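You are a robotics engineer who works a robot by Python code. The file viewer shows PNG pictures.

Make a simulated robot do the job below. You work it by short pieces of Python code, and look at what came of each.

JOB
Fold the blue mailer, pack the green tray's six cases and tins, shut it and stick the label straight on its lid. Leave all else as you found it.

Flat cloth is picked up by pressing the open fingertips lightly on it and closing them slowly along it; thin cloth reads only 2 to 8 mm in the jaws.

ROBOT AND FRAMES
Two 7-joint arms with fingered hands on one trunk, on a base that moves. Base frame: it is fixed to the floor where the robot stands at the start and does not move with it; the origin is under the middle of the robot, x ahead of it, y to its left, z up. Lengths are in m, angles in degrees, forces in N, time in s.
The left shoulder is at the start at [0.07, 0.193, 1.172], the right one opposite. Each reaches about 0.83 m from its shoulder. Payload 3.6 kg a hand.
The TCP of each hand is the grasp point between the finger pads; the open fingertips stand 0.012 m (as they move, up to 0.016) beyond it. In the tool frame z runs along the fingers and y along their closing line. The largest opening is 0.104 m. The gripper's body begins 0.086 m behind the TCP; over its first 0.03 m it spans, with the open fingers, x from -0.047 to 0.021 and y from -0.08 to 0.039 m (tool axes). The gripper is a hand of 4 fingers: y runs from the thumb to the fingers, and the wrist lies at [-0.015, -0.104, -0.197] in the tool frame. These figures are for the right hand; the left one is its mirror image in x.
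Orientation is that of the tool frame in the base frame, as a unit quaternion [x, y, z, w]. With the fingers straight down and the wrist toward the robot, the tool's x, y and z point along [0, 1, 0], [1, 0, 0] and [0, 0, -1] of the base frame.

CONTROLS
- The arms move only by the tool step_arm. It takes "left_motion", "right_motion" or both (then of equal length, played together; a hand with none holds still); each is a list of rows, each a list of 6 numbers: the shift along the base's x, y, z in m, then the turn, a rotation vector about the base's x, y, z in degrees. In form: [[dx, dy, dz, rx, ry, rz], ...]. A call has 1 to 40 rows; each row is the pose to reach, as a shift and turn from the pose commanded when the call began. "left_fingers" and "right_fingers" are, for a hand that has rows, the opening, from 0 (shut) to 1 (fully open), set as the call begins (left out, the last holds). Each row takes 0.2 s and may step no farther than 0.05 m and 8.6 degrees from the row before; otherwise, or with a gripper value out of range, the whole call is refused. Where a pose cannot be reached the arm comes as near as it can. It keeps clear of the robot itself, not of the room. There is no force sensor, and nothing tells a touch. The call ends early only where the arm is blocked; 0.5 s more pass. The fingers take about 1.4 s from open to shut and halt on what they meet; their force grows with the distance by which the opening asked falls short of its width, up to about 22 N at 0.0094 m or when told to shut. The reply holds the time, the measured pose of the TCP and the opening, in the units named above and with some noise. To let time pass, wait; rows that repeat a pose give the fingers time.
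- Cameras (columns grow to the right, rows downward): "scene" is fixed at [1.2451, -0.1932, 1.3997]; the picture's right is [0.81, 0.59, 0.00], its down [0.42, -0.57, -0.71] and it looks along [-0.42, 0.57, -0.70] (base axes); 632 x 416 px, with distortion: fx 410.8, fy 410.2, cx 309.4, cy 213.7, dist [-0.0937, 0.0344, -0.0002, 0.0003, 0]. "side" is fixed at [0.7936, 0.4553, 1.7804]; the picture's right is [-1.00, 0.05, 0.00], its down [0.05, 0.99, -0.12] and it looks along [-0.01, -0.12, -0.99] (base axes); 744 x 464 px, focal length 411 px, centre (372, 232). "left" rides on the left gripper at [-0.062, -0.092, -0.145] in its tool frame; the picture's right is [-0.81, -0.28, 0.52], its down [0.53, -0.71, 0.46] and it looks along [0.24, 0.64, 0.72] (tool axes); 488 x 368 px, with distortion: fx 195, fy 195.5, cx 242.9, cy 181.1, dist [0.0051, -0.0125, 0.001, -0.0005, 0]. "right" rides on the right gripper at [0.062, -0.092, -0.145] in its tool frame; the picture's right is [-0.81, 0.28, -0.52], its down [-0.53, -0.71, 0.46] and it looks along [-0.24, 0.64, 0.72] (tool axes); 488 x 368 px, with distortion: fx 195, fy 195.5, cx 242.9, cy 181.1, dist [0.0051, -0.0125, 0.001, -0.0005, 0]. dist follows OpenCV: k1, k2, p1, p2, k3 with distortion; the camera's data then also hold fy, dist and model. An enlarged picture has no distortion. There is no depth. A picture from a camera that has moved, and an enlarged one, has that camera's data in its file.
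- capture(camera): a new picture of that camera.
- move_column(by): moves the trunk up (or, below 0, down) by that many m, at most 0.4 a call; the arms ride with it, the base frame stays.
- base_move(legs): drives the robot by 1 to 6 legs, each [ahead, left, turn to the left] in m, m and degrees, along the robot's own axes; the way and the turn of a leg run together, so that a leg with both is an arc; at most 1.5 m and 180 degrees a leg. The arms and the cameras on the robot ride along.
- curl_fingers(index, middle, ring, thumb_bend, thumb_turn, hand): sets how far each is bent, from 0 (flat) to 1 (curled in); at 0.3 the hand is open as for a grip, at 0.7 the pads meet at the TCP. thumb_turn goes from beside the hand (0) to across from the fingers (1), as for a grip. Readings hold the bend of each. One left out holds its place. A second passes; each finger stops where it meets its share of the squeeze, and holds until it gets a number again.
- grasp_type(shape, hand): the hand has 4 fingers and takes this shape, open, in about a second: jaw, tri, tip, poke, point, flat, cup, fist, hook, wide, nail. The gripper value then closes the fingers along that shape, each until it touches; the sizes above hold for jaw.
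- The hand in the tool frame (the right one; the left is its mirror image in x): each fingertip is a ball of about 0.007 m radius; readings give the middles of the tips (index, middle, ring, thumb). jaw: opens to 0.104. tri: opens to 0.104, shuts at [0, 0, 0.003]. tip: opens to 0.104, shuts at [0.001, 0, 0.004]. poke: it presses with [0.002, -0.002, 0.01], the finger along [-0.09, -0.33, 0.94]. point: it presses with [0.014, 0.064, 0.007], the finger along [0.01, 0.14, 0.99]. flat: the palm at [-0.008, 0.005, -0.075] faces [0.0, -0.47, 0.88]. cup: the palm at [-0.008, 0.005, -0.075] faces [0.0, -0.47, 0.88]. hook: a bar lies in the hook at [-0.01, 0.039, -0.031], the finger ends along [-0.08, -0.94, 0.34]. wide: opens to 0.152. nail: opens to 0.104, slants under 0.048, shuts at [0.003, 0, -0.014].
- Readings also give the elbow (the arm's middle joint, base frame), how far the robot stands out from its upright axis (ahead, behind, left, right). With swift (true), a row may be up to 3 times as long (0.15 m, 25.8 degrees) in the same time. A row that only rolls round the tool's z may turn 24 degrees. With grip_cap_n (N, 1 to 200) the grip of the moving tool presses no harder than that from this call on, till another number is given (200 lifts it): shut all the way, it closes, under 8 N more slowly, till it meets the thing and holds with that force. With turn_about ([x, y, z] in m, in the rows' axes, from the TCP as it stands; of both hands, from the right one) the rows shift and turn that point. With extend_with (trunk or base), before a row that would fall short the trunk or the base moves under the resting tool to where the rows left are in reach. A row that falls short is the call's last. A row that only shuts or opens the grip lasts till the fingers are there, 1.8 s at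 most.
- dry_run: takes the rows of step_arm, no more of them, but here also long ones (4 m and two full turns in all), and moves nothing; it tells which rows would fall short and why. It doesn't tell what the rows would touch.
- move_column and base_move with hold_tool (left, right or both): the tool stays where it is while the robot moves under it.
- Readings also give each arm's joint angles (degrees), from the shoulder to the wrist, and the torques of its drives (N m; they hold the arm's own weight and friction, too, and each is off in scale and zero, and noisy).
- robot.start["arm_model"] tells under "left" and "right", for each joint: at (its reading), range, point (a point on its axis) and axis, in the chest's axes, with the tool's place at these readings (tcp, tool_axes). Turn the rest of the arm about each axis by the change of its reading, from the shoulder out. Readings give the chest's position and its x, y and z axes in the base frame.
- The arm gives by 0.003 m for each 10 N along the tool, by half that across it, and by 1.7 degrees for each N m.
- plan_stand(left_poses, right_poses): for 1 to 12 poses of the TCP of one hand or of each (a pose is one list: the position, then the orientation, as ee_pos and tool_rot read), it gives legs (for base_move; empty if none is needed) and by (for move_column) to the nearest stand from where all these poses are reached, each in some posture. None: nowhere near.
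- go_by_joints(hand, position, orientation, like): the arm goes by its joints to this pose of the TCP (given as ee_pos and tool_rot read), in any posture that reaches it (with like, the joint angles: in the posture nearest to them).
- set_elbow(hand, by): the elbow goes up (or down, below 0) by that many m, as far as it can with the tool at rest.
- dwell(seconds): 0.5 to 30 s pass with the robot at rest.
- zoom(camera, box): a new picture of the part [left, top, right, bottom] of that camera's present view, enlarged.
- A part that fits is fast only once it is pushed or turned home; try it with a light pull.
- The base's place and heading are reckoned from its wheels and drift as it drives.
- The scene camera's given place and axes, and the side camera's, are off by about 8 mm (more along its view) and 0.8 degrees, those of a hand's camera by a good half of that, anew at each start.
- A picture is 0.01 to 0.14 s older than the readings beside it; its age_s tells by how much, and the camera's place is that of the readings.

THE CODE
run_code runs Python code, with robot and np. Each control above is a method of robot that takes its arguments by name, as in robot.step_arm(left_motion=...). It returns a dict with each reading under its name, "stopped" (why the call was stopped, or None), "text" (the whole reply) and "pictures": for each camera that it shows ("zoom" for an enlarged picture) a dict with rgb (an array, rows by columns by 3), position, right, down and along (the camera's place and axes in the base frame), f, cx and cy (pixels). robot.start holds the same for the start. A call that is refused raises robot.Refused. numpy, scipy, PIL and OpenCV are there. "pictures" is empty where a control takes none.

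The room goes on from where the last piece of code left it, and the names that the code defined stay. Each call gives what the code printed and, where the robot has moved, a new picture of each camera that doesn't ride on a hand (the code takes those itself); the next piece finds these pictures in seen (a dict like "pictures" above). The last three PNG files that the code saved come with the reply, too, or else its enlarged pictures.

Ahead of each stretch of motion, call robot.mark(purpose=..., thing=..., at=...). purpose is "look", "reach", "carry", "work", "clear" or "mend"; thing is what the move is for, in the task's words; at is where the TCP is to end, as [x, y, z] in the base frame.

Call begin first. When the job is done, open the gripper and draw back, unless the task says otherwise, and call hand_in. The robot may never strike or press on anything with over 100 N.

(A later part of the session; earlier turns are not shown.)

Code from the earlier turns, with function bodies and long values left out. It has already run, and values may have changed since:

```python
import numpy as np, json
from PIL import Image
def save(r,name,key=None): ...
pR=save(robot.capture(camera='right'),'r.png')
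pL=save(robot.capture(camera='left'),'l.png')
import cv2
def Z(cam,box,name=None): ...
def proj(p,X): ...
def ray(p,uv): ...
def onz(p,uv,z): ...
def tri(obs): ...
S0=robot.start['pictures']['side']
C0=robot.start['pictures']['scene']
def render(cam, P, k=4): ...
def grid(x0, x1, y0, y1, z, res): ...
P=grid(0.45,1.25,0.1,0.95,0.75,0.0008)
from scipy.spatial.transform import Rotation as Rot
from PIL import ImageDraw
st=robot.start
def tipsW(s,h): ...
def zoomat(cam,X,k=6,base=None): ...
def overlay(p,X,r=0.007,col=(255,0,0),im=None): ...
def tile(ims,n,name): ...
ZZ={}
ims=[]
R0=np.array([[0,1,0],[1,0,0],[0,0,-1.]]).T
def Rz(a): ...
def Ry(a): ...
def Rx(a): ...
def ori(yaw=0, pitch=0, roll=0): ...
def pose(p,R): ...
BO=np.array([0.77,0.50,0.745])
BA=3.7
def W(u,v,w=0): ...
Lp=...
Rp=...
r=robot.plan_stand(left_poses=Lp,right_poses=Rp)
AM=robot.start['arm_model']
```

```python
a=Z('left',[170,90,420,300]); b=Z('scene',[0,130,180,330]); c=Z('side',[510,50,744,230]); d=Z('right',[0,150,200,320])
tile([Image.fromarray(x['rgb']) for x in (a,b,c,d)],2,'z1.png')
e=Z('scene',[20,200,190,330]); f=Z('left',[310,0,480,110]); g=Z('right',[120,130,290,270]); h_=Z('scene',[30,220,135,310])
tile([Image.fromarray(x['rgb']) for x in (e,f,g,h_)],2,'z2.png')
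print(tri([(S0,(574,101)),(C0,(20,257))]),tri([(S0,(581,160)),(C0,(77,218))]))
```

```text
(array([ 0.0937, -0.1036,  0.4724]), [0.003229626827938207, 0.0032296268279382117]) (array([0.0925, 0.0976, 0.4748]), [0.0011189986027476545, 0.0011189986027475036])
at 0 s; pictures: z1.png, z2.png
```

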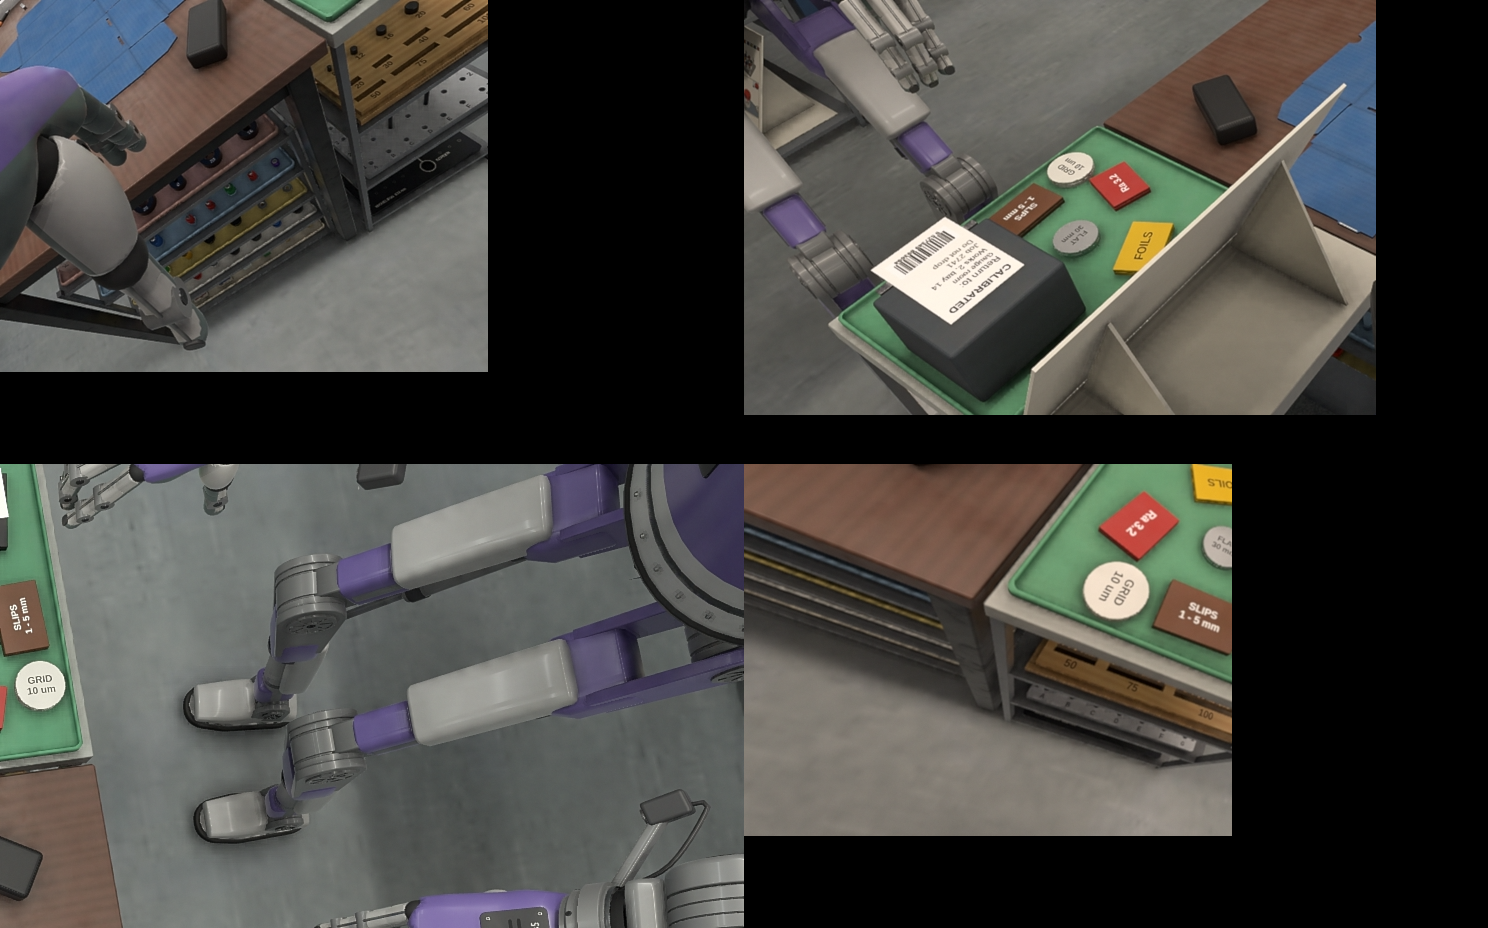

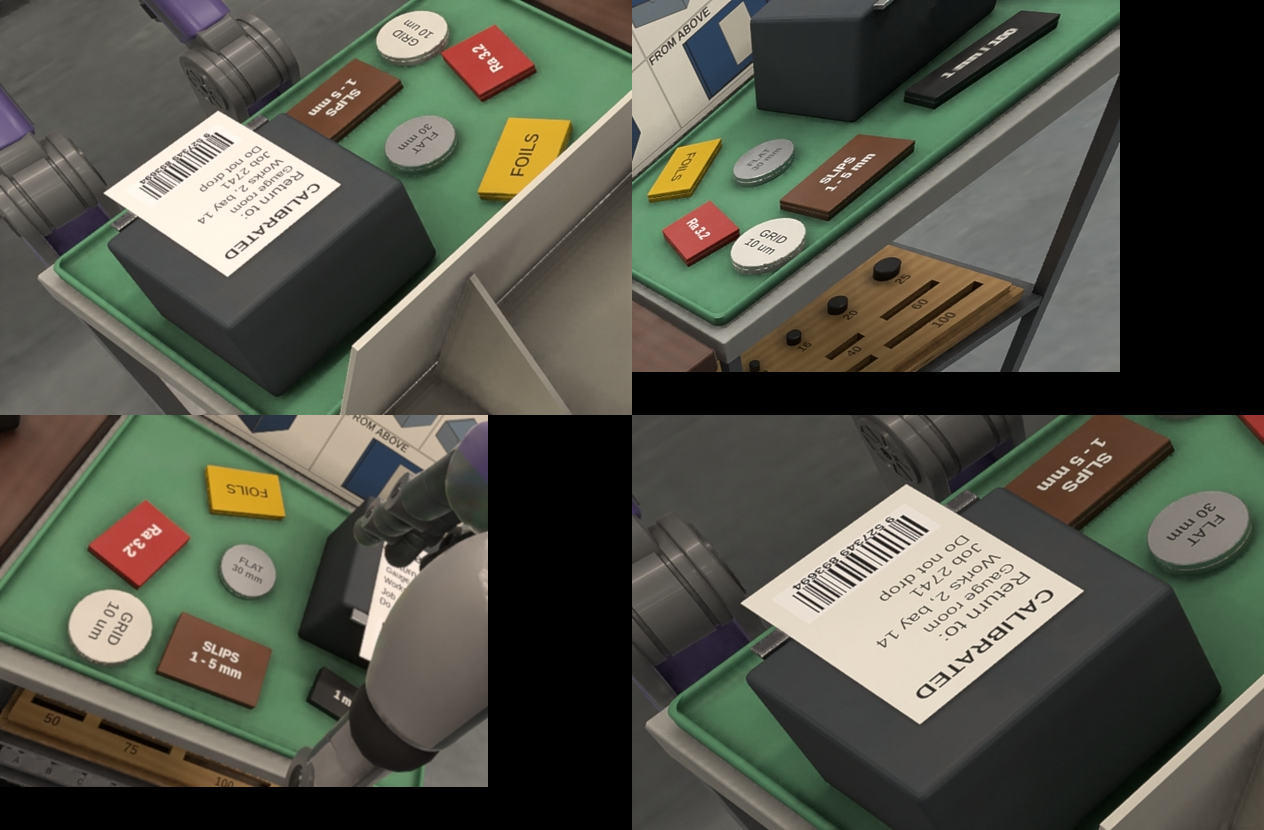

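```python
S={}
def upd(r):
    for k,v in r.items():
        if k not in ('pictures','text'): S[k]=v
    if r.get('stopped'): print('STOPPED:',r['stopped'])
    return r
upd(robot.start)
robot.mark(purpose='reach',thing='blue mailer',at=[0.74,0.52,0.95])
r=upd(robot.base_move(legs=[[0.275,0.46,4.0]])); print(r['text'])
pR=save(robot.capture(camera='right'),'r.png'); pL=save(robot.capture(camera='left'),'l.png')
```

```text
STOPPED: stopped in leg 1: the robot was blocked (the scanner: something stands in the base's way); the commanded pose is now the measured one
time: 8.7
left_ee_pos: [0.5229, 0.8655, 0.9046]
left_tool_rot: [0.686, 0.728, 0.0, 0.0]
left_opening: 0.1037
left_shape: jaw
left_bend: [0.3, 0.3, 0.3, 0.3, 0.97]
left_fingertips: [[-0.0061, 0.0585, 0.0028], [0.0108, 0.0589, 0.0034], [0.0276, 0.0599, 0.0007], [-0.0001, -0.0583, 0.0014]]
left_joint angles: [-24.2, 40.9, 56.1, 143.4, 61.9, -71.5, 9.1]
left_joint torques: [-1.0, 5.81, 5.04, 3.26, -0.08, 0.69, 0.05]
left_elbow: [0.1385, 0.8728, 1.0226]
right_ee_pos: [0.7408, 0.5165, 0.9481]
right_tool_rot: [0.685, 0.729, 0.001, 0.0]
right_opening: 0.1035
right_shape: jaw
right_bend: [0.3, 0.3, 0.3, 0.3, 0.97]
right_fingertips: [[0.0062, 0.0573, 0.0028], [-0.0106, 0.0598, 0.004], [-0.0276, 0.0591, 0.0008], [0.0007, -0.059, 0.0022]]
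right_joint angles: [78.0, 10.6, -53.6, 115.6, 18.5, -113.9, 60.2]
right_joint torques: [12.26, -1.8, 5.85, 4.66, -0.72, 0.39, -0.01]
right_elbow: [0.5898, 0.2582, 0.9855]
trunk travel left (down, up): [-0.405, 0.131]
robot x, y, heading: [0.2563, 0.4646, 3.5]
stands out: [0.56, 0.26, 0.489, 0.298]
chest position: [0.3093, 0.47, 1.1817]
chest axes: [[0.8825, 0.0523, -0.4674], [-0.0592, 0.9982, 0.0], [0.4666, 0.0277, 0.884]]
stopped in leg 1: the robot was blocked (the scanner: something stands in the base's way); the commanded pose is now the measured one
at 9 s; pictures: scene, side, r.png, l.png
```

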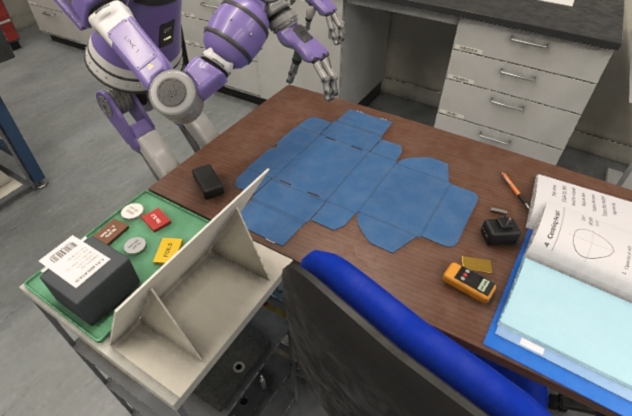

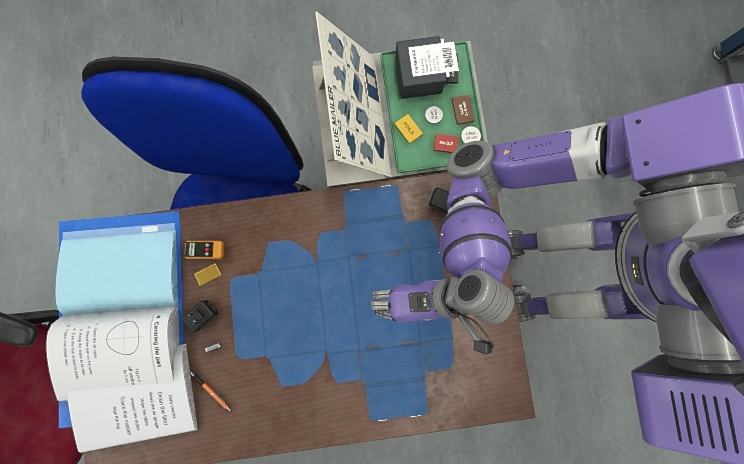

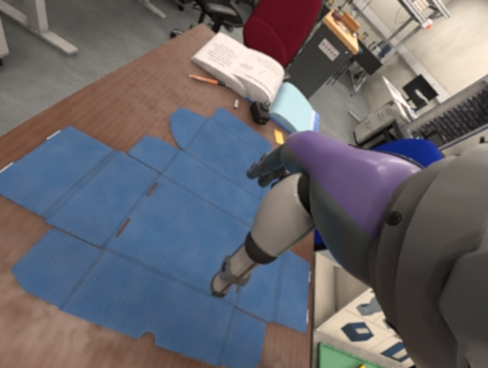

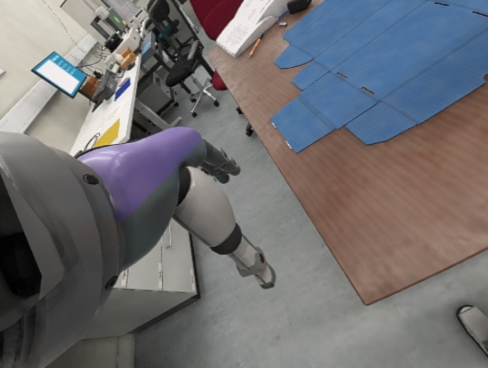

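```python
import time
G=dict(x0=0.56,x1=1.18,y0=0.17,y1=0.83,z=0.748,res=0.0005)
P=grid(**G); t0=time.time()
OR={}; CP={}
for cam in ('side','scene','left','right'):
    CP[cam]=robot.capture(camera=cam)['pictures'][cam]
    OR[cam]=render(cam,P,4)
print(time.time()-t0)
for cam,n in (('side','z1'),('left','z2'),('right','z3')): Image.fromarray(OR[cam]).save(n+'.png')
```

```text
73.53938031196594
at 9 s; pictures: z1.png, z2.png, z3.png
```

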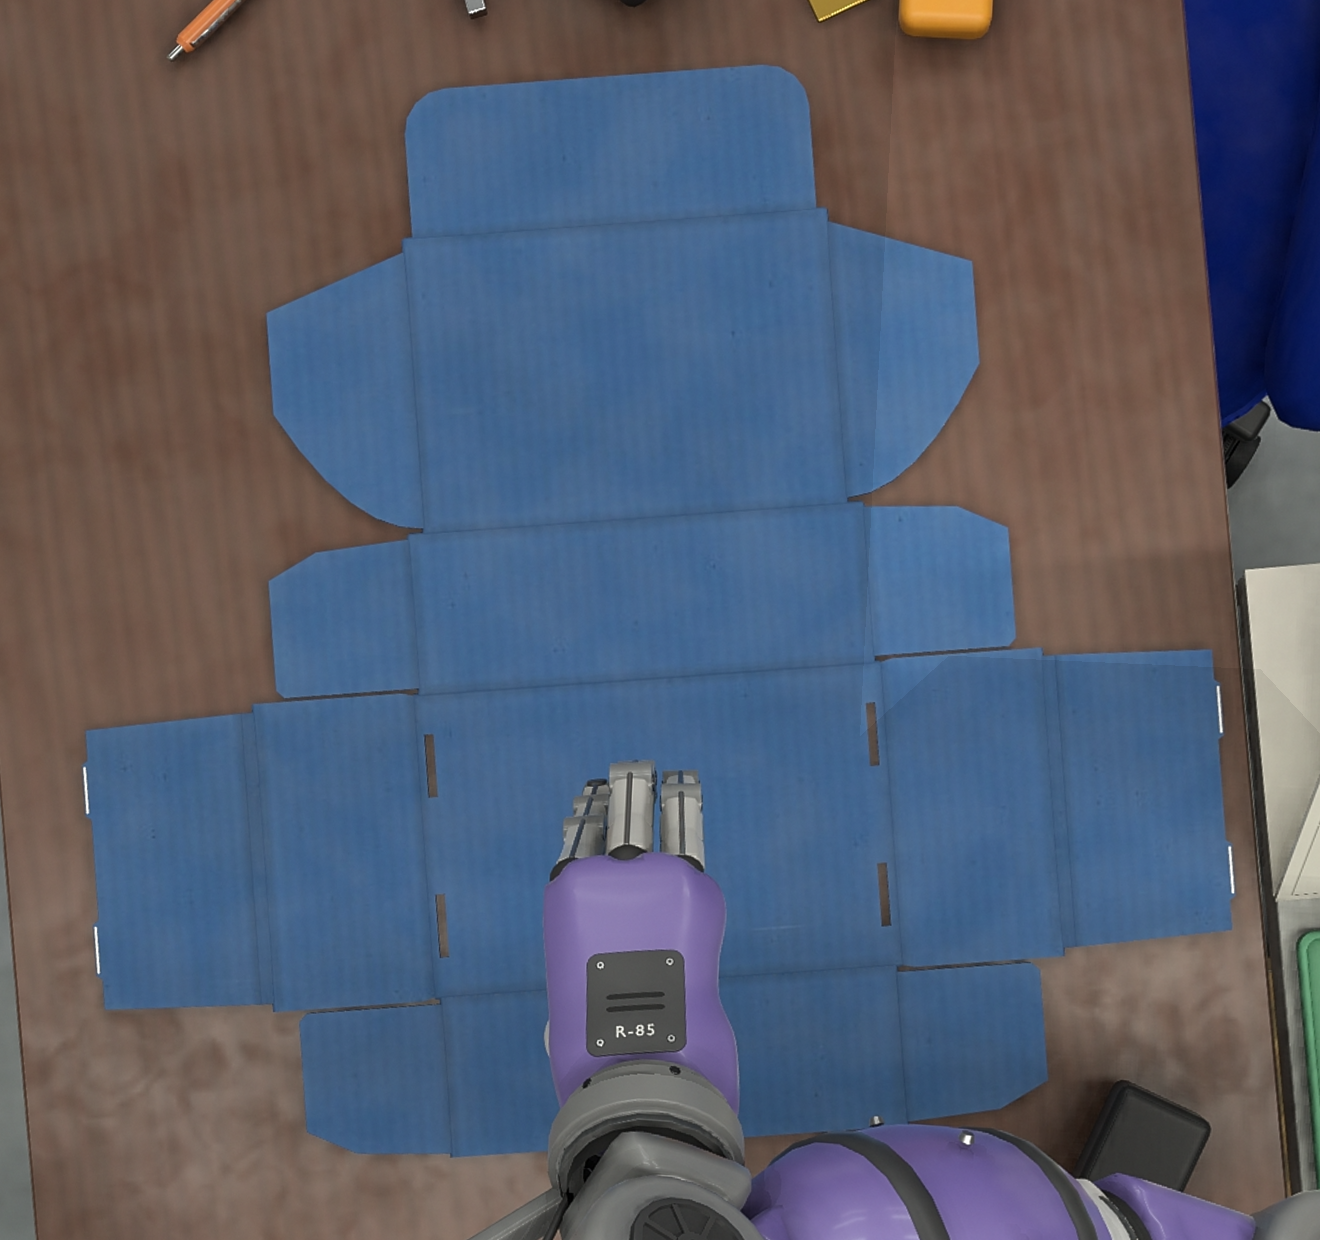

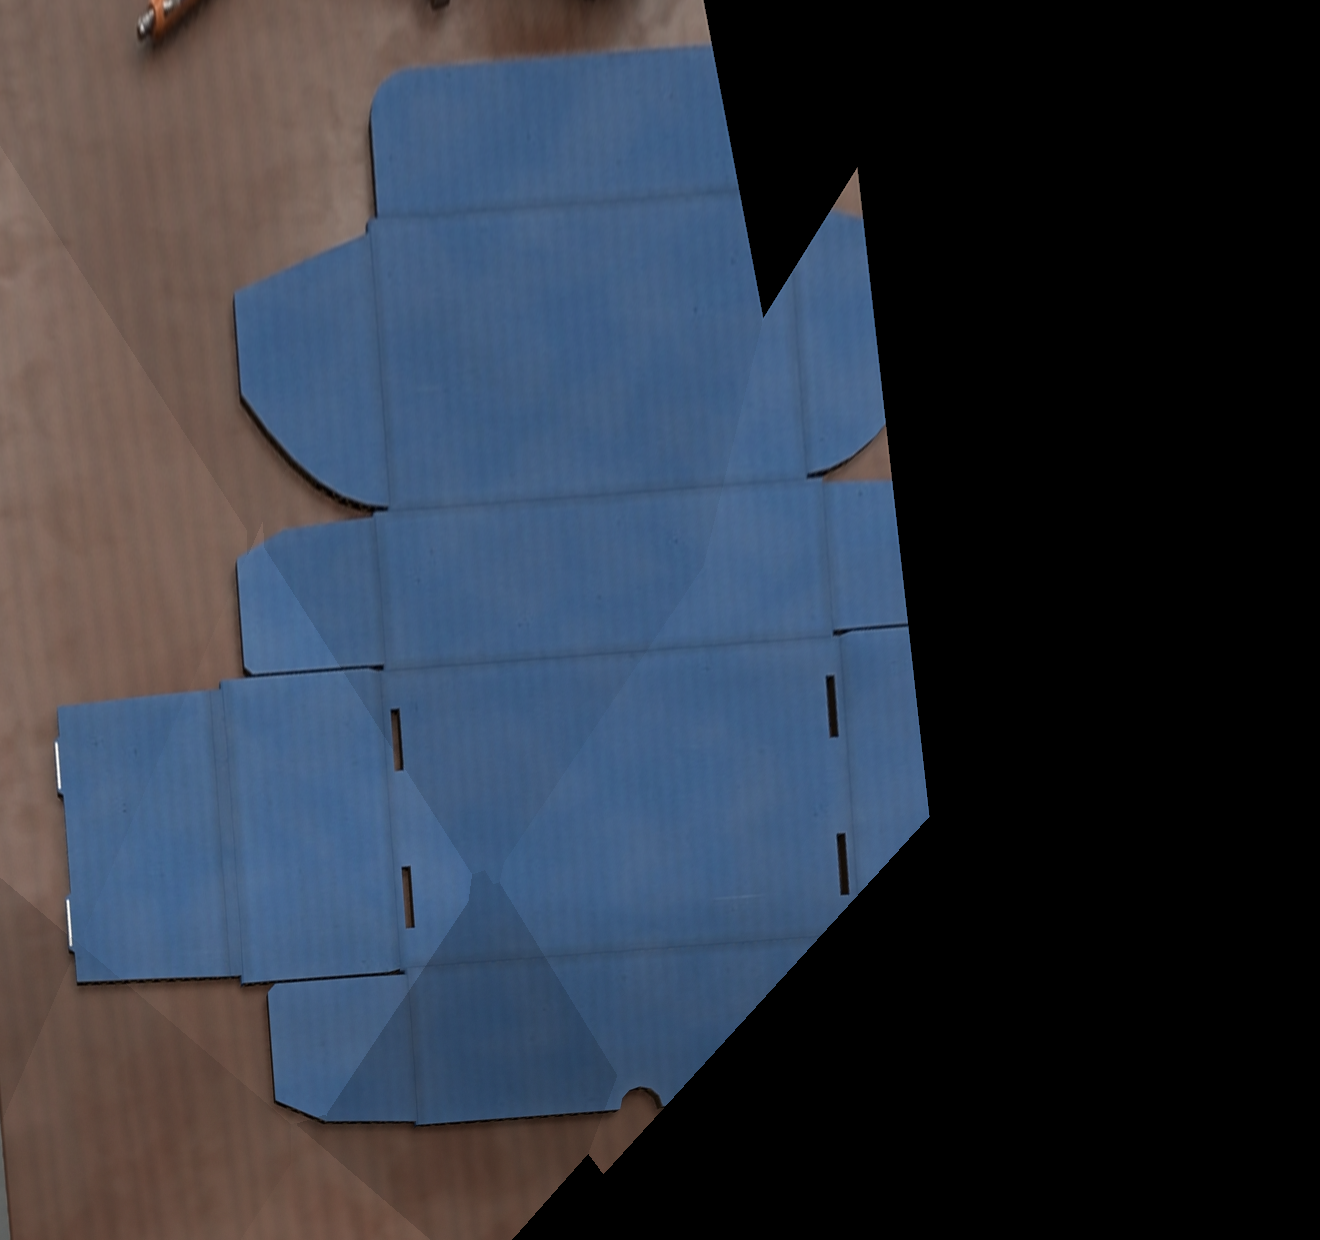

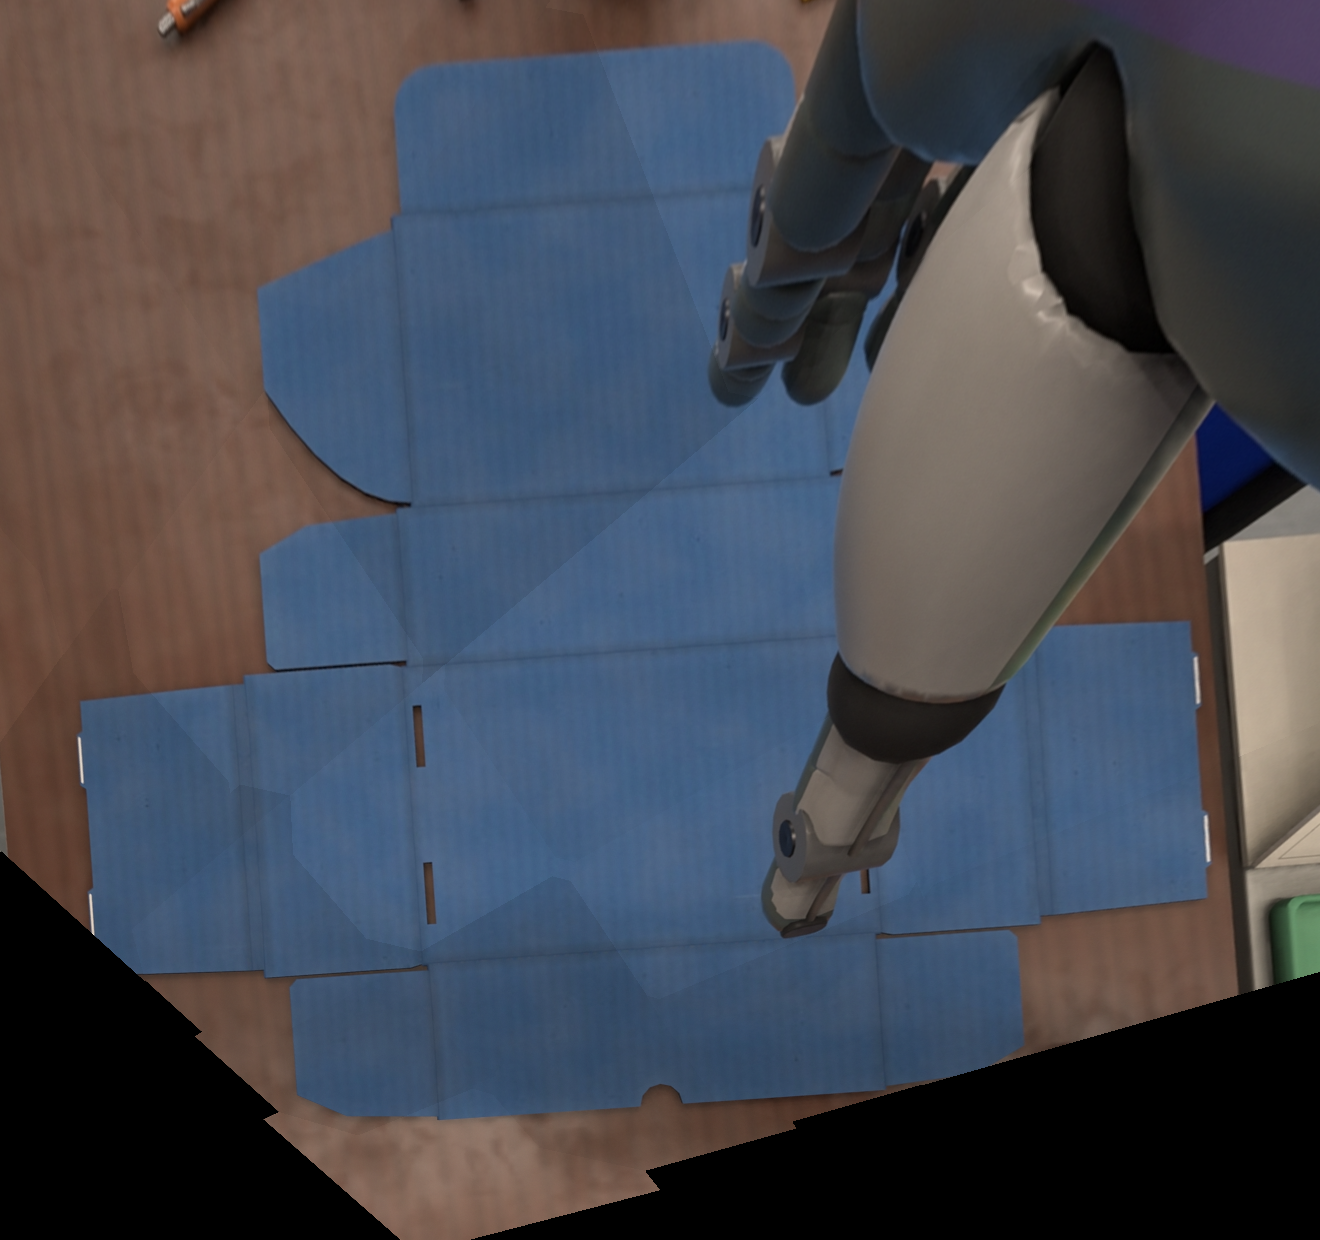

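```python
from scipy.optimize import least_squares
def blue(im):
    f=im.astype(np.float32); b=(f[...,2]-f[...,0])/(f.sum(-1)+60)
    return np.clip((b-0.02)/0.14,0,1)
def px2w(q,G): return np.array([G['x1']-q[1]*G['res'],G['y1']-q[0]*G['res'],G['z']])
def w2px(X,G): return np.array([(G['y1']-X[1])/G['res'],(G['x1']-X[0])/G['res']])
F={'tuckL':(418,100),'tuckR':(797,76),'lidFL':(404,240),'lidFR':(827,210),'dustL1':(267,313),'dustL2':(274,414),'dustR1':(972,261),'dustR2':(979,362),
'lidBL':(415,532),'lidBR':(855,499),'earBL':(269,581),'earBR':(1007,527),'earBL2':(280,697),'earBR2':(1015,643),'inL1':(87,731),'inL2':(106,1008),'inR1':(1212,650),'inR2':(1231,929),
'slot1':(431,765),'slot2':(442,926),'slot3':(873,734),'slot4':(884,894),'earFL':(307,1132),'earFR':(1046,1080),'outL':(274,1010),'outR':(1063,955),'earFL2':(301,1014),'earFR2':(1038,963)}
REF=blue(OR['side']); OBS=[]
def match(ref,q,im,g,hw=36,sr=25):
    q=np.round(q).astype(int); g=np.round(g).astype(int)
    T=ref[q[1]-hw:q[1]+hw+1,q[0]-hw:q[0]+hw+1]
    if min(g)-hw-sr<0: return None,0
    I=im[g[1]-hw-sr:g[1]+hw+sr+1,g[0]-hw-sr:g[0]+hw+sr+1]
    if I.shape[0]<2*(hw+sr)+1 or I.shape[1]<2*(hw+sr)+1: return None,0
    m=cv2.matchTemplate(I,T,cv2.TM_CCOEFF_NORMED); j,i=np.unravel_index(m.argmax(),m.shape)
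    if not(0<i<2*sr and 0<j<2*sr): return None,0
    sx=0.5*(m[j,i-1]-m[j,i+1])/(m[j,i-1]-2*m[j,i]+m[j,i+1]); sy=0.5*(m[j-1,i]-m[j+1,i])/(m[j-1,i]-2*m[j,i]+m[j+1,i])
    return g+[i-sr+sx,j-sr+sy],m[j,i]
def camR(p): 
    return Rot.from_matrix(np.stack([p['right'],p['down'],p['along']],1)).as_matrix()
def mkobs(cam,p,name,X,sig=1.0):
    d=camR(p).T@(X-p['position']); return dict(cam=cam,pos=p['position'].copy(),R=camR(p),d=d/np.linalg.norm(d),name=name,sig=sig)
off={'side':(0,0),'scene':(-3,-25),'left':(-36,-26),'right':(-14,-30)}
for cam in OR:
    b=blue(OR[cam]); out=[]
    for n,q in F.items():
        m,s=match(REF,q,b,np.array(q)+off[cam])
        if m is not None and s>0.88:
            OBS.append(mkobs(cam,CP[cam],n,px2w(m,G))); out.append((n,(m-q).round(1).tolist(),round(float(s),2)))
    print(cam,out if cam!='side' else len(out))
```

```text
side 28
scene [('tuckL', [-8.2, -29.4], 1.0), ('lidFL', [-6.6, -28.6], 0.99), ('lidFR', [-5.6, -28.2], 0.99), ('dustL1', [-7.3, -28.3], 1.0), ('dustL2', [-7.1, -28.0], 1.0), ('dustR1', [-6.7, -27.2], 1.0), ('dustR2', [-7.0, -25.5], 1.0), ('lidBL', [-6.4, -27.0], 0.99), ('lidBR', [-3.9, -27.0], 0.98), ('earBL', [-6.1, -26.7], 1.0), ('earBR', [-6.1, -25.4], 1.0), ('earBL2', [-6.4, -26.0], 0.96), ('earBR2', [-5.5, -25.2], 0.96), ('inL1', [-6.2, -25.7], 0.99), ('inL2', [-5.2, -25.6], 0.99), ('inR1', [-5.4, -24.6], 1.0), ('slot1', [-6.9, -23.9], 0.94), ('slot2', [-6.9, -24.5], 0.94), ('slot3', [-5.9, -25.0], 0.98), ('slot4', [-5.6, -24.3], 0.97), ('earFL', [-4.8, -25.2], 0.99), ('earFR', [-6.2, -24.1], 1.0), ('outL', [-4.8, -25.6], 0.99), ('outR', [-4.0, -24.2], 0.88), ('earFL2', [-4.7, -25.9], 0.96)]
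left [('tuckL', [-34.0, -19.0], 1.0), ('lidFL', [-35.5, -18.4], 0.99), ('dustL1', [-32.6, -19.0], 1.0), ('dustL2', [-32.9, -22.9], 1.0), ('lidBL', [-35.5, -22.6], 0.94), ('lidBR', [-40.2, -24.2], 0.94), ('earBL', [-32.1, -21.9], 1.0), ('earBL2', [-32.3, -23.3], 0.95), ('inL2', [-28.2, -28.0], 1.0), ('slot1', [-34.3, -24.3], 0.97), ('slot2', [-34.6, -28.9], 0.97), ('slot3', [-40.3, -28.8], 0.92), ('earFL', [-31.8, -32.0], 1.0), ('outL', [-32.3, -28.3], 0.99), ('earFL2', [-32.1, -28.6], 0.96)]
right [('tuckL', [-10.4, -22.5], 0.99), ('lidFL', [-10.1, -22.5], 0.99), ('dustL1', [-8.3, -23.5], 1.0), ('dustL2', [-8.8, -24.9], 1.0), ('lidBL', [-11.2, -25.6], 0.98), ('earBL', [-8.7, -26.2], 1.0), ('earBL2', [-8.7, -28.3], 0.98), ('inL1', [-4.9, -28.9], 1.0), ('inR1', [-23.0, -27.7], 1.0), ('inR2', [-25.3, -31.8], 1.0), ('slot1', [-12.0, -29.0], 0.99), ('slot2', [-12.7, -32.6], 0.98), ('earFL', [-9.6, -37.2], 1.0), ('earFR', [-24.2, -35.2], 1.0), ('outL', [-9.6, -34.0], 0.99), ('outR', [-23.3, -32.1], 0.99), ('earFL2', [-9.6, -34.1], 0.99), ('earFR2', [-23.4, -32.3], 0.99)]
at 9 s; pictures: none, as the robot has not moved
```

```python
CAMS=['side','scene','left','right']
CAL={c:np.zeros(6) for c in CAMS}   # shift (camera axes), rotvec (camera axes)
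FIX=[]  # observations of known points
def cor(pos,R,c): return pos+R@c[:3], R@Rot.from_rotvec(c[3:]).as_matrix()
def cp(p,cam):
    q=dict(p); pos,R=cor(p['position'],camR(p),CAL[cam]); q['position']=pos; q['right'],q['down'],q['along']=R.T; return q
def fixobs(cam,p,uv,X,sig):
    d=camR(p).T@ray(p,uv); FIX.append(dict(cam=cam,pos=p['position'].copy(),R=camR(p),d=d/np.linalg.norm(d),X=np.array(X),sig=sig))
def BAsolve(verbose=True):
    global PT,ZB
    names=sorted({o['name'] for o in OBS}); ix={n:i for i,n in enumerate(names)}
    x0=np.concatenate([np.concatenate([CAL[c] for c in CAMS]),[0.75],np.concatenate([px2w(F[n],G)[:2] for n in names])])
    def res(x):
        C={c:x[6*i:6*i+6] for i,c in enumerate(CAMS)}; Rc={c:Rot.from_rotvec(C[c][3:]).as_matrix() for c in CAMS}; r=[]
        for o in OBS+FIX:
            X=o['X'] if 'X' in o else np.r_[x[25+2*ix[o['name']]:27+2*ix[o['name']]],x[24]]
            pos=o['pos']+o['R']@C[o['cam']][:3]; d=o['R']@Rc[o['cam']]@o['d']
            r.append(np.cross(X-pos,d)/(0.0006*o['sig']))
        for c in CAMS:
            s=(0.012,0.012) if c in('side','scene') else (0.003,0.005)
            r.append(C[c][:3]/s[0]); r.append(C[c][3:]/s[1])
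        for z,s in ZOBS: r.append([(x[24]-z)/s])
        return np.concatenate(r)
    o=least_squares(res,x0,loss='soft_l1',x_scale=0.001); x=o.x
    cov=np.linalg.inv(o.jac.T@o.jac); sd=np.sqrt(np.diag(cov))
    for i,c in enumerate(CAMS):
        CAL[c]=x[6*i:6*i+6]
        if verbose: print(c,(CAL[c][:3]*1000).round(1),np.degrees(CAL[c][3:]).round(2))
    ZB=x[24]; PT={n:np.r_[x[25+2*i:27+2*i],ZB] for n,i in ix.items()}
    print('z',ZB,sd[24],'sd xy',sd[25+2*ix['slot1']:27+2*ix['slot1']],'rms',np.sqrt(np.mean(o.fun[:3*len(OBS)]**2)*1.5)*0.6,'mm')
    c=np.mean([PT['slot%d'%i] for i in(1,2,3,4)],0); d=PT['inL1']+PT['inL2']-PT['inR1']-PT['inR2']
    print('centre',c,'angle',np.degrees(np.arctan2(-d[0],d[1]))); return c,np.degrees(np.arctan2(-d[0],d[1]))
ZOBS=[]
c,a=BAsolve()
robot.mark(purpose='reach',thing='blue mailer, front wall',at=[0.61,0.56,0.76])
r=upd(robot.grasp_type(shape='nail',hand='left')); print(S['left_fingertips'],S['left_opening'],S['left_bend'])
```

```text
side [-12.4   4.    1.8] [-0.35 -0.3   0.15]
scene [6.1 8.8 5.2] [0.19 0.14 0.05]
left [ 2.1  0.4 -1.9] [-0.03  0.05  0.28]
right [-0.5 -1.9 -0.1] [-0.05 -0.3   0.09]
z 0.7391796795148043 0.003802912245414673 sd xy [0.0033 0.0027] rms 0.1475471776898359 mm
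centre [0.7837 0.5109 0.7392] angle 3.9750593512715064
[[-0.0007, 0.0585, 0.0029], [0.0093, -0.0031, -0.0456], [0.0244, -0.0063, -0.051], [-0.0001, -0.0583, 0.0014]] 0.1029 [0.31, 0.92, 0.92, 0.3, 0.97]
at 10 s; pictures: scene, side
```

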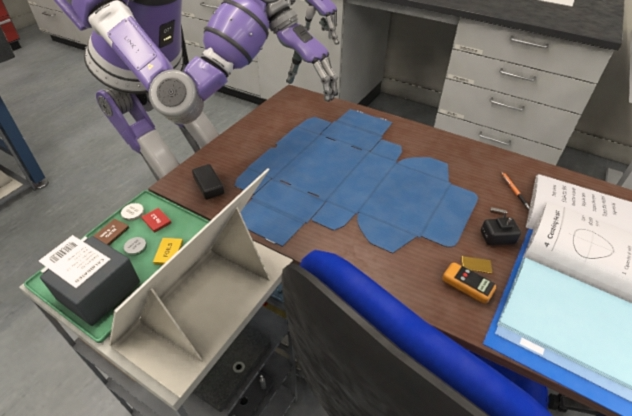

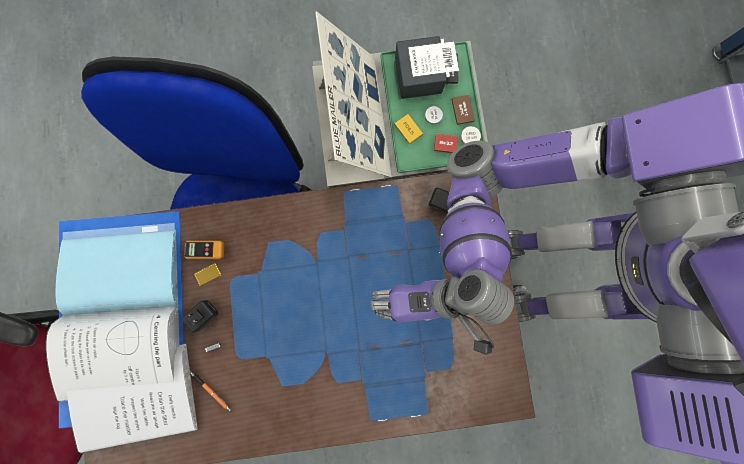

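```python
from scipy.spatial.transform import Slerp
from scipy.interpolate import PchipInterpolator
BO=c.copy(); BA=a   # origin: top face of the blank at the middle of the base
def Bf(X): return (np.asarray(X)-BO)@Rz(BA)
for n in PT: print(n,(Bf(PT[n])[:2]*1000).round(1),end='; ')
def meas(h): return np.array(S[h+'_ee_pos']),Rot.from_quat(S[h+'_tool_rot']).as_matrix()
CMD={h:meas(h) for h in('left','right')}
def O(yaw=0,pitch=0,roll=0): return ori(BA+yaw,pitch,roll)
def dense(start,wps,smooth=True,n=40):
    Ps=np.array([start[0]]+[w[0] for w in wps]); Rs=Rot.from_matrix([start[1]]+[w[1] for w in wps])
    seg=np.maximum(np.maximum(np.linalg.norm(np.diff(Ps,axis=0),axis=1),(Rs[1:]*Rs[:-1].inv()).magnitude()*0.2),1e-5)
    s=np.r_[0,np.cumsum(seg)]; t=np.concatenate([np.linspace(s[i],s[i+1],n,endpoint=False) for i in range(len(seg))]+[[s[-1]]])
    Pd=PchipInterpolator(s,Ps)(t) if smooth and len(Ps)>2 else np.stack([np.interp(t,s,Ps[:,k]) for k in range(3)],1)
    return Pd,Slerp(s,Rs)(t)
def cost(Pd,Rd,v,w):
    return np.r_[0,np.cumsum(np.maximum(np.linalg.norm(np.diff(Pd,axis=0),axis=1)/v,np.degrees((Rd[1:]*Rd[:-1].inv()).magnitude())/w)+1e-9)]
def plan(paths,v=0.035,w=7.0,smooth=True,nmin=1):
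    D={h:dense(CMD[h],wp,smooth) for h,wp in paths.items()}; C={h:cost(*D[h],v,w) for h in D}
    n=max(nmin,int(np.ceil(max(c[-1] for c in C.values())-1e-3))); out={}
    for h in D:
        t=np.linspace(0,C[h][-1],n+1)[1:]
        out[h]=list(zip(np.stack([np.interp(t,C[h],D[h][0][:,k]) for k in range(3)],1),Slerp(C[h],D[h][1])(np.minimum(t,C[h][-1])).as_matrix()))
    return out
def rows(h,seq):
    p0,Rr=CMD[h]; return [[float(x) for x in np.r_[p-p0,np.degrees(Rot.from_matrix(R@Rr.T).as_rotvec())]] for p,R in seq]
def dry(**paths):
    pl=plan(paths,0.05,8.5); print(robot.dry_run(**{h+'_motion':rows(h,s[:40]) for h,s in pl.items()})['text'])
def show(h):
    p,R=meas(h); e=Bf(p)-Bf(CMD[h][0])
    print(h,'tcp',(Bf(p)*1000).round(1),'err',(e*1000).round(1),'%.1f deg'%np.degrees(Rot.from_matrix(R@CMD[h][1].T).magnitude()),'open',S[h+'_opening'],'tips',(Bf(tipsW(S,h))*1000).round(1).tolist(),'\n   q',S[h+'_joint angles'],'tau',S[h+'_joint torques'],'elbow',(Bf(S[h+'_elbow'])*1000).round())
def play(pl,lf=None,rf=None,quiet=False,**kw):
    n=len(next(iter(pl.values())))
    for i in range(0,n,40):
        a={h+'_motion':rows(h,s[i:i+40]) for h,s in pl.items()}
        if i==0:
            if lf is not None: a['left_fingers']=float(lf)
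            if rf is not None: a['right_fingers']=float(rf)
        r=upd(robot.step_arm(**a,**kw))
        if r.get('stopped'):
            print(r['text'][-700:])
            for h in CMD:
                if h in pl or 'commanded pose is now' in r['text']: CMD[h]=meas(h)
            break
        for h,s in pl.items(): CMD[h]=s[i:i+40][-1]
    if not quiet:
        for h in pl: show(h)
    return r
def go(left=None,right=None,lf=None,rf=None,v=0.035,w=7.0,smooth=True,nmin=1,**kw):
    return play(plan({h:x for h,x in(('left',left),('right',right)) if x is not None},v,w,smooth,nmin),lf,rf,**kw)
def at(X,R,t): return (np.asarray(X)-R@np.asarray(t),R)   # tool point t placed at X
RH=(W(0.03,-0.055,0.05),O(80,0))
LH=at(W(-0.18,0.06,0.05),O(-5,20),[0,-0.03,-0.005])
print(); dry(left=[(W(-0.18,0.2,0.13),O(-5,12)),LH],right=[RH])
```

```text
dustL1 [274.1 177.8]; dustL2 [223.2 178. ]; dustR1 [ 274.5 -178.3]; dustR2 [ 223.2 -178.1]; earBL [138.9 186.3]; earBL2 [ 80.2 184.9]; earBR [ 139.4 -186.3]; earBR2 [  81.  -186.2]; earFL [-139.   186.7]; earFL2 [-79.7 185.6]; earFR [-139.  -185.7]; earFR2 [ -80.4 -186.1]; inL1 [ 70.  283.3]; inL2 [-69.8 283.4]; inR1 [  70.4 -284.7]; inR2 [ -70.1 -284.1]; lidBL [158.5 111.3]; lidBR [ 159.1 -111.4]; lidFL [305.8 106.3]; lidFR [ 305.5 -107.6]; outL [-76.9 199.2]; outR [ -77.3 -199.2]; slot1 [ 40.3 111.4]; slot2 [-40.5 111.7]; slot3 [  40.5 -111.7]; slot4 [ -40.3 -111.4]; tuckL [375.9  94.1]; tuckR [374.  -97.3]; 
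left hand would fall short: row 1, 2, 3, 4, 5, 6, 7, 8, 9, 10 (row 1: joint 4 at its end (1 is at the shoulder); short by 0.03 m and 2.0 degrees; another posture of the arm reaches the last pose; with extend_with the robot looks for a place from which the rows are in reach)
left fingertips at the last pose, as now bent (base frame): [[0.685, 0.556, 0.812], [0.611, 0.567, 0.837], [0.605, 0.584, 0.84], [0.575, 0.559, 0.773]]
right fingertips at the last pose, as now bent (base frame): [[0.817, 0.517, 0.786], [0.834, 0.516, 0.785], [0.85, 0.514, 0.789], [0.81, 0.4, 0.787]]
at 10 s; pictures: scene, side
```

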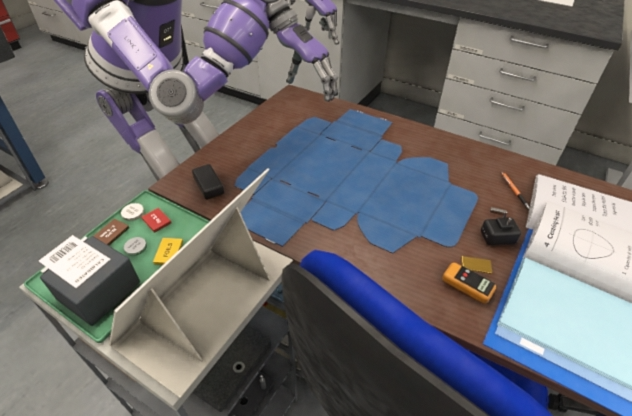

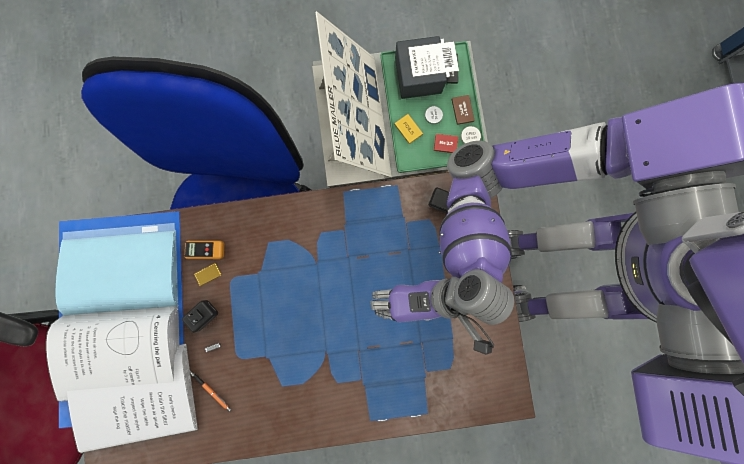

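```python
def chest(): return np.array(S['chest position']),np.array(S['chest axes']).T
def fk(h,q):
    m=AM[h]; R=np.eye(3); t=np.zeros(3); pts=[]; axs=[]
    for i in range(7):
        p=np.array(m['point'][i]); a=np.array(m['axis'][i]); pts.append(R@p+t); axs.append(R@a)
        Ri=Rot.from_rotvec(a/np.linalg.norm(a)*np.radians(q[i]-m['at'][i])).as_matrix()
        t=t+R@(p-Ri@p); R=R@Ri
    c,C=chest()
    return c+C@(R@np.array(m['tcp'])+t),C@R@np.array(m['tool_axes']).T,np.array(pts)@C.T+c,np.array(axs)@C.T
def wrist(h,p,R): return p+R@np.array([0.015 if h=='left' else -0.015,-0.104,-0.197])
def shoulder(h): return fk(h,S[h+'_joint angles'])[2][1]
def ik(h,p,R,q0,it=60):
    q=np.array(q0,float); rg=np.array(AM[h]['range'])
    for _ in range(it):
        pp,RR,pts,ax=fk(h,q); e=np.r_[p-pp,0.3*Rot.from_matrix(R@RR.T).as_rotvec()]
        if np.linalg.norm(e)<2e-4: break
        J=np.vstack([np.cross(ax,pp-pts).T,0.3*ax.T]); Wt=np.ones(7)
        for _2 in range(3):
            dq=np.degrees(Wt*((J*Wt).T@np.linalg.solve((J*Wt)@(J*Wt).T+1e-4*np.eye(6),e)))
            bad=((q<=rg[:,0]+1)&(dq<0))|((q>=rg[:,1]-1)&(dq>0))
            if not bad.any(): break
            Wt[bad]=0
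        q=np.clip(q+dq*min(1,10/max(1e-9,np.abs(dq).max())),rg[:,0]+1,rg[:,1]-1)
    return q,np.linalg.norm(e)
def chk(h,wps):
    q=S[h+'_joint angles']; sh=shoulder(h)
    for p,R in wps:
        q,e=ik(h,p,R,q); print(h,(Bf(p)*1000).round(),'d %.3f'%np.linalg.norm(wrist(h,p,R)-sh),'q',q.round(),'e %.4f'%e,'elbow',(Bf(fk(h,q)[2][3])*1000).round(),'wrist',(Bf(wrist(h,p,R))*1000).round())
for h in CMD: print(fk(h,S[h+'_joint angles'])[0]-meas(h)[0], Bf(shoulder(h)))
LW=[(W(-0.19,0.32,0.115),O(-8,6)),(W(-0.165,0.2,0.075),O(-10,14)),at(W(-0.18,0.06,0.045),O(-10,20),[0,-0.03,-0.005])]
chk('left',LW); chk('right',[RH])
dry(left=LW,right=[RH])
```

```text
[0.0001 0.0006 0.0016] [-0.4564  0.1844  0.4332]
[-0.0013  0.0007  0.0009] [-0.4603 -0.2007  0.4332]
left [-190.  320.  115.] d 0.259 q [-17.  42.  34. 140.  47. -59.   9.] e 0.0000 elbow [-592.  407.  260.] wrist [-311.  352.  300.]
left [-165.  200.   75.] d 0.249 q [ -5.  29.   3. 143.  15. -56.  14.] e 0.0000 elbow [-577.  336.  187.] wrist [-309.  241.  241.]
left [-151.   55.   51.] d 0.288 q [  1.   5. -22. 134. -18. -51.  13.] e 0.0000 elbow [-576.  201.  144.] wrist [-311.   98.  200.]
right [ 30. -55.  50.] d 0.523 q [ 79.  24. -56.  71.  80. -66. -51.] e 0.0000 elbow [-222. -308.  260.] wrist [  27. -160.  247.]
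every row is in reach
left fingertips at the last pose, as now bent (base frame): [[0.685, 0.549, 0.807], [0.611, 0.566, 0.832], [0.608, 0.583, 0.835], [0.575, 0.561, 0.768]]
right fingertips at the last pose, as now bent (base frame): [[0.817, 0.517, 0.786], [0.834, 0.516, 0.785], [0.85, 0.514, 0.789], [0.81, 0.4, 0.787]]
at 10 s; pictures: scene, side
```

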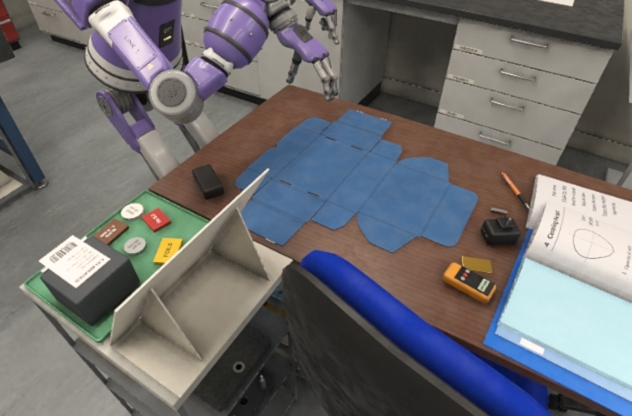

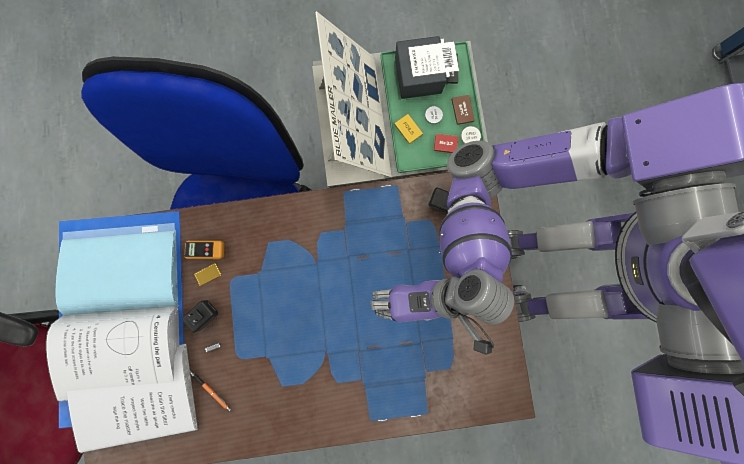

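```python
robot.mark(purpose='reach',thing='blue mailer, front wall and base',at=LW[-1][0].tolist())
go(left=LW,right=[RH],lf=0.42,rf=0.4,v=0.04,w=8)
print(S['left_fingertips'],S['left_bend'],S['right_fingertips'],S['chest position'])
pR=save(robot.capture(camera='right'),'r.png'); pL=save(robot.capture(camera='left'),'l.png')
T=tipsW(S,'left')
ims=[overlay(cp(zoomat('left',T[3:],5),'left'),T),overlay(cp(zoomat('right',T[[0,3]],4),'right'),T),overlay(cp(zoomat('scene',T[[0,3]],6),'scene'),T),overlay(cp(zoomat('side',T[[0,3]],6),'side'),T)]
tile(ims,2,'z1.png')
```

```text
left tcp [-149.5   56.5   53. ] err [1.  1.6 2.5] 0.4 deg open 0.044 tips [[-128.1, 51.8, 75.6], [-167.7, 69.0, 96.2], [-170.4, 85.0, 103.4], [-182.8, 61.0, 57.2]] 
   q [3.1, 10.7, -25.3, 134.7, -20.0, -53.7, 20.7] tau [0.63, -1.03, -0.72, 7.71, -0.3, 0.78, 0.02] elbow [-562.  230.  141.]
right tcp [ 27.  -57.4  49. ] err [-3.  -2.4 -1. ] 0.2 deg open 0.0407 tips [[26.0, -29.6, 45.3], [42.9, -32.1, 43.9], [59.3, -34.1, 48.6], [21.4, -84.4, 46.1]] 
   q [77.0, 23.7, -53.5, 72.0, 77.6, -67.2, -50.3] tau [14.98, -0.19, 6.46, 5.44, 0.22, 0.35, -0.03] elbow [-228. -308.  253.]
[[-0.0009, 0.0283, -0.0137], [0.0094, -0.004, -0.0474], [0.0248, -0.0066, -0.056], [-0.0011, -0.0301, -0.0154]] [0.62, 0.93, 0.95, 0.41, 1.0] [[0.0059, 0.0272, 0.0037], [-0.0112, 0.0277, 0.005], [-0.0277, 0.0286, 0.0003], [0.0008, -0.0276, 0.003]] [0.3098, 0.4692, 1.181]
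at 12 s; pictures: scene, side, r.png, l.png, z1.png
```

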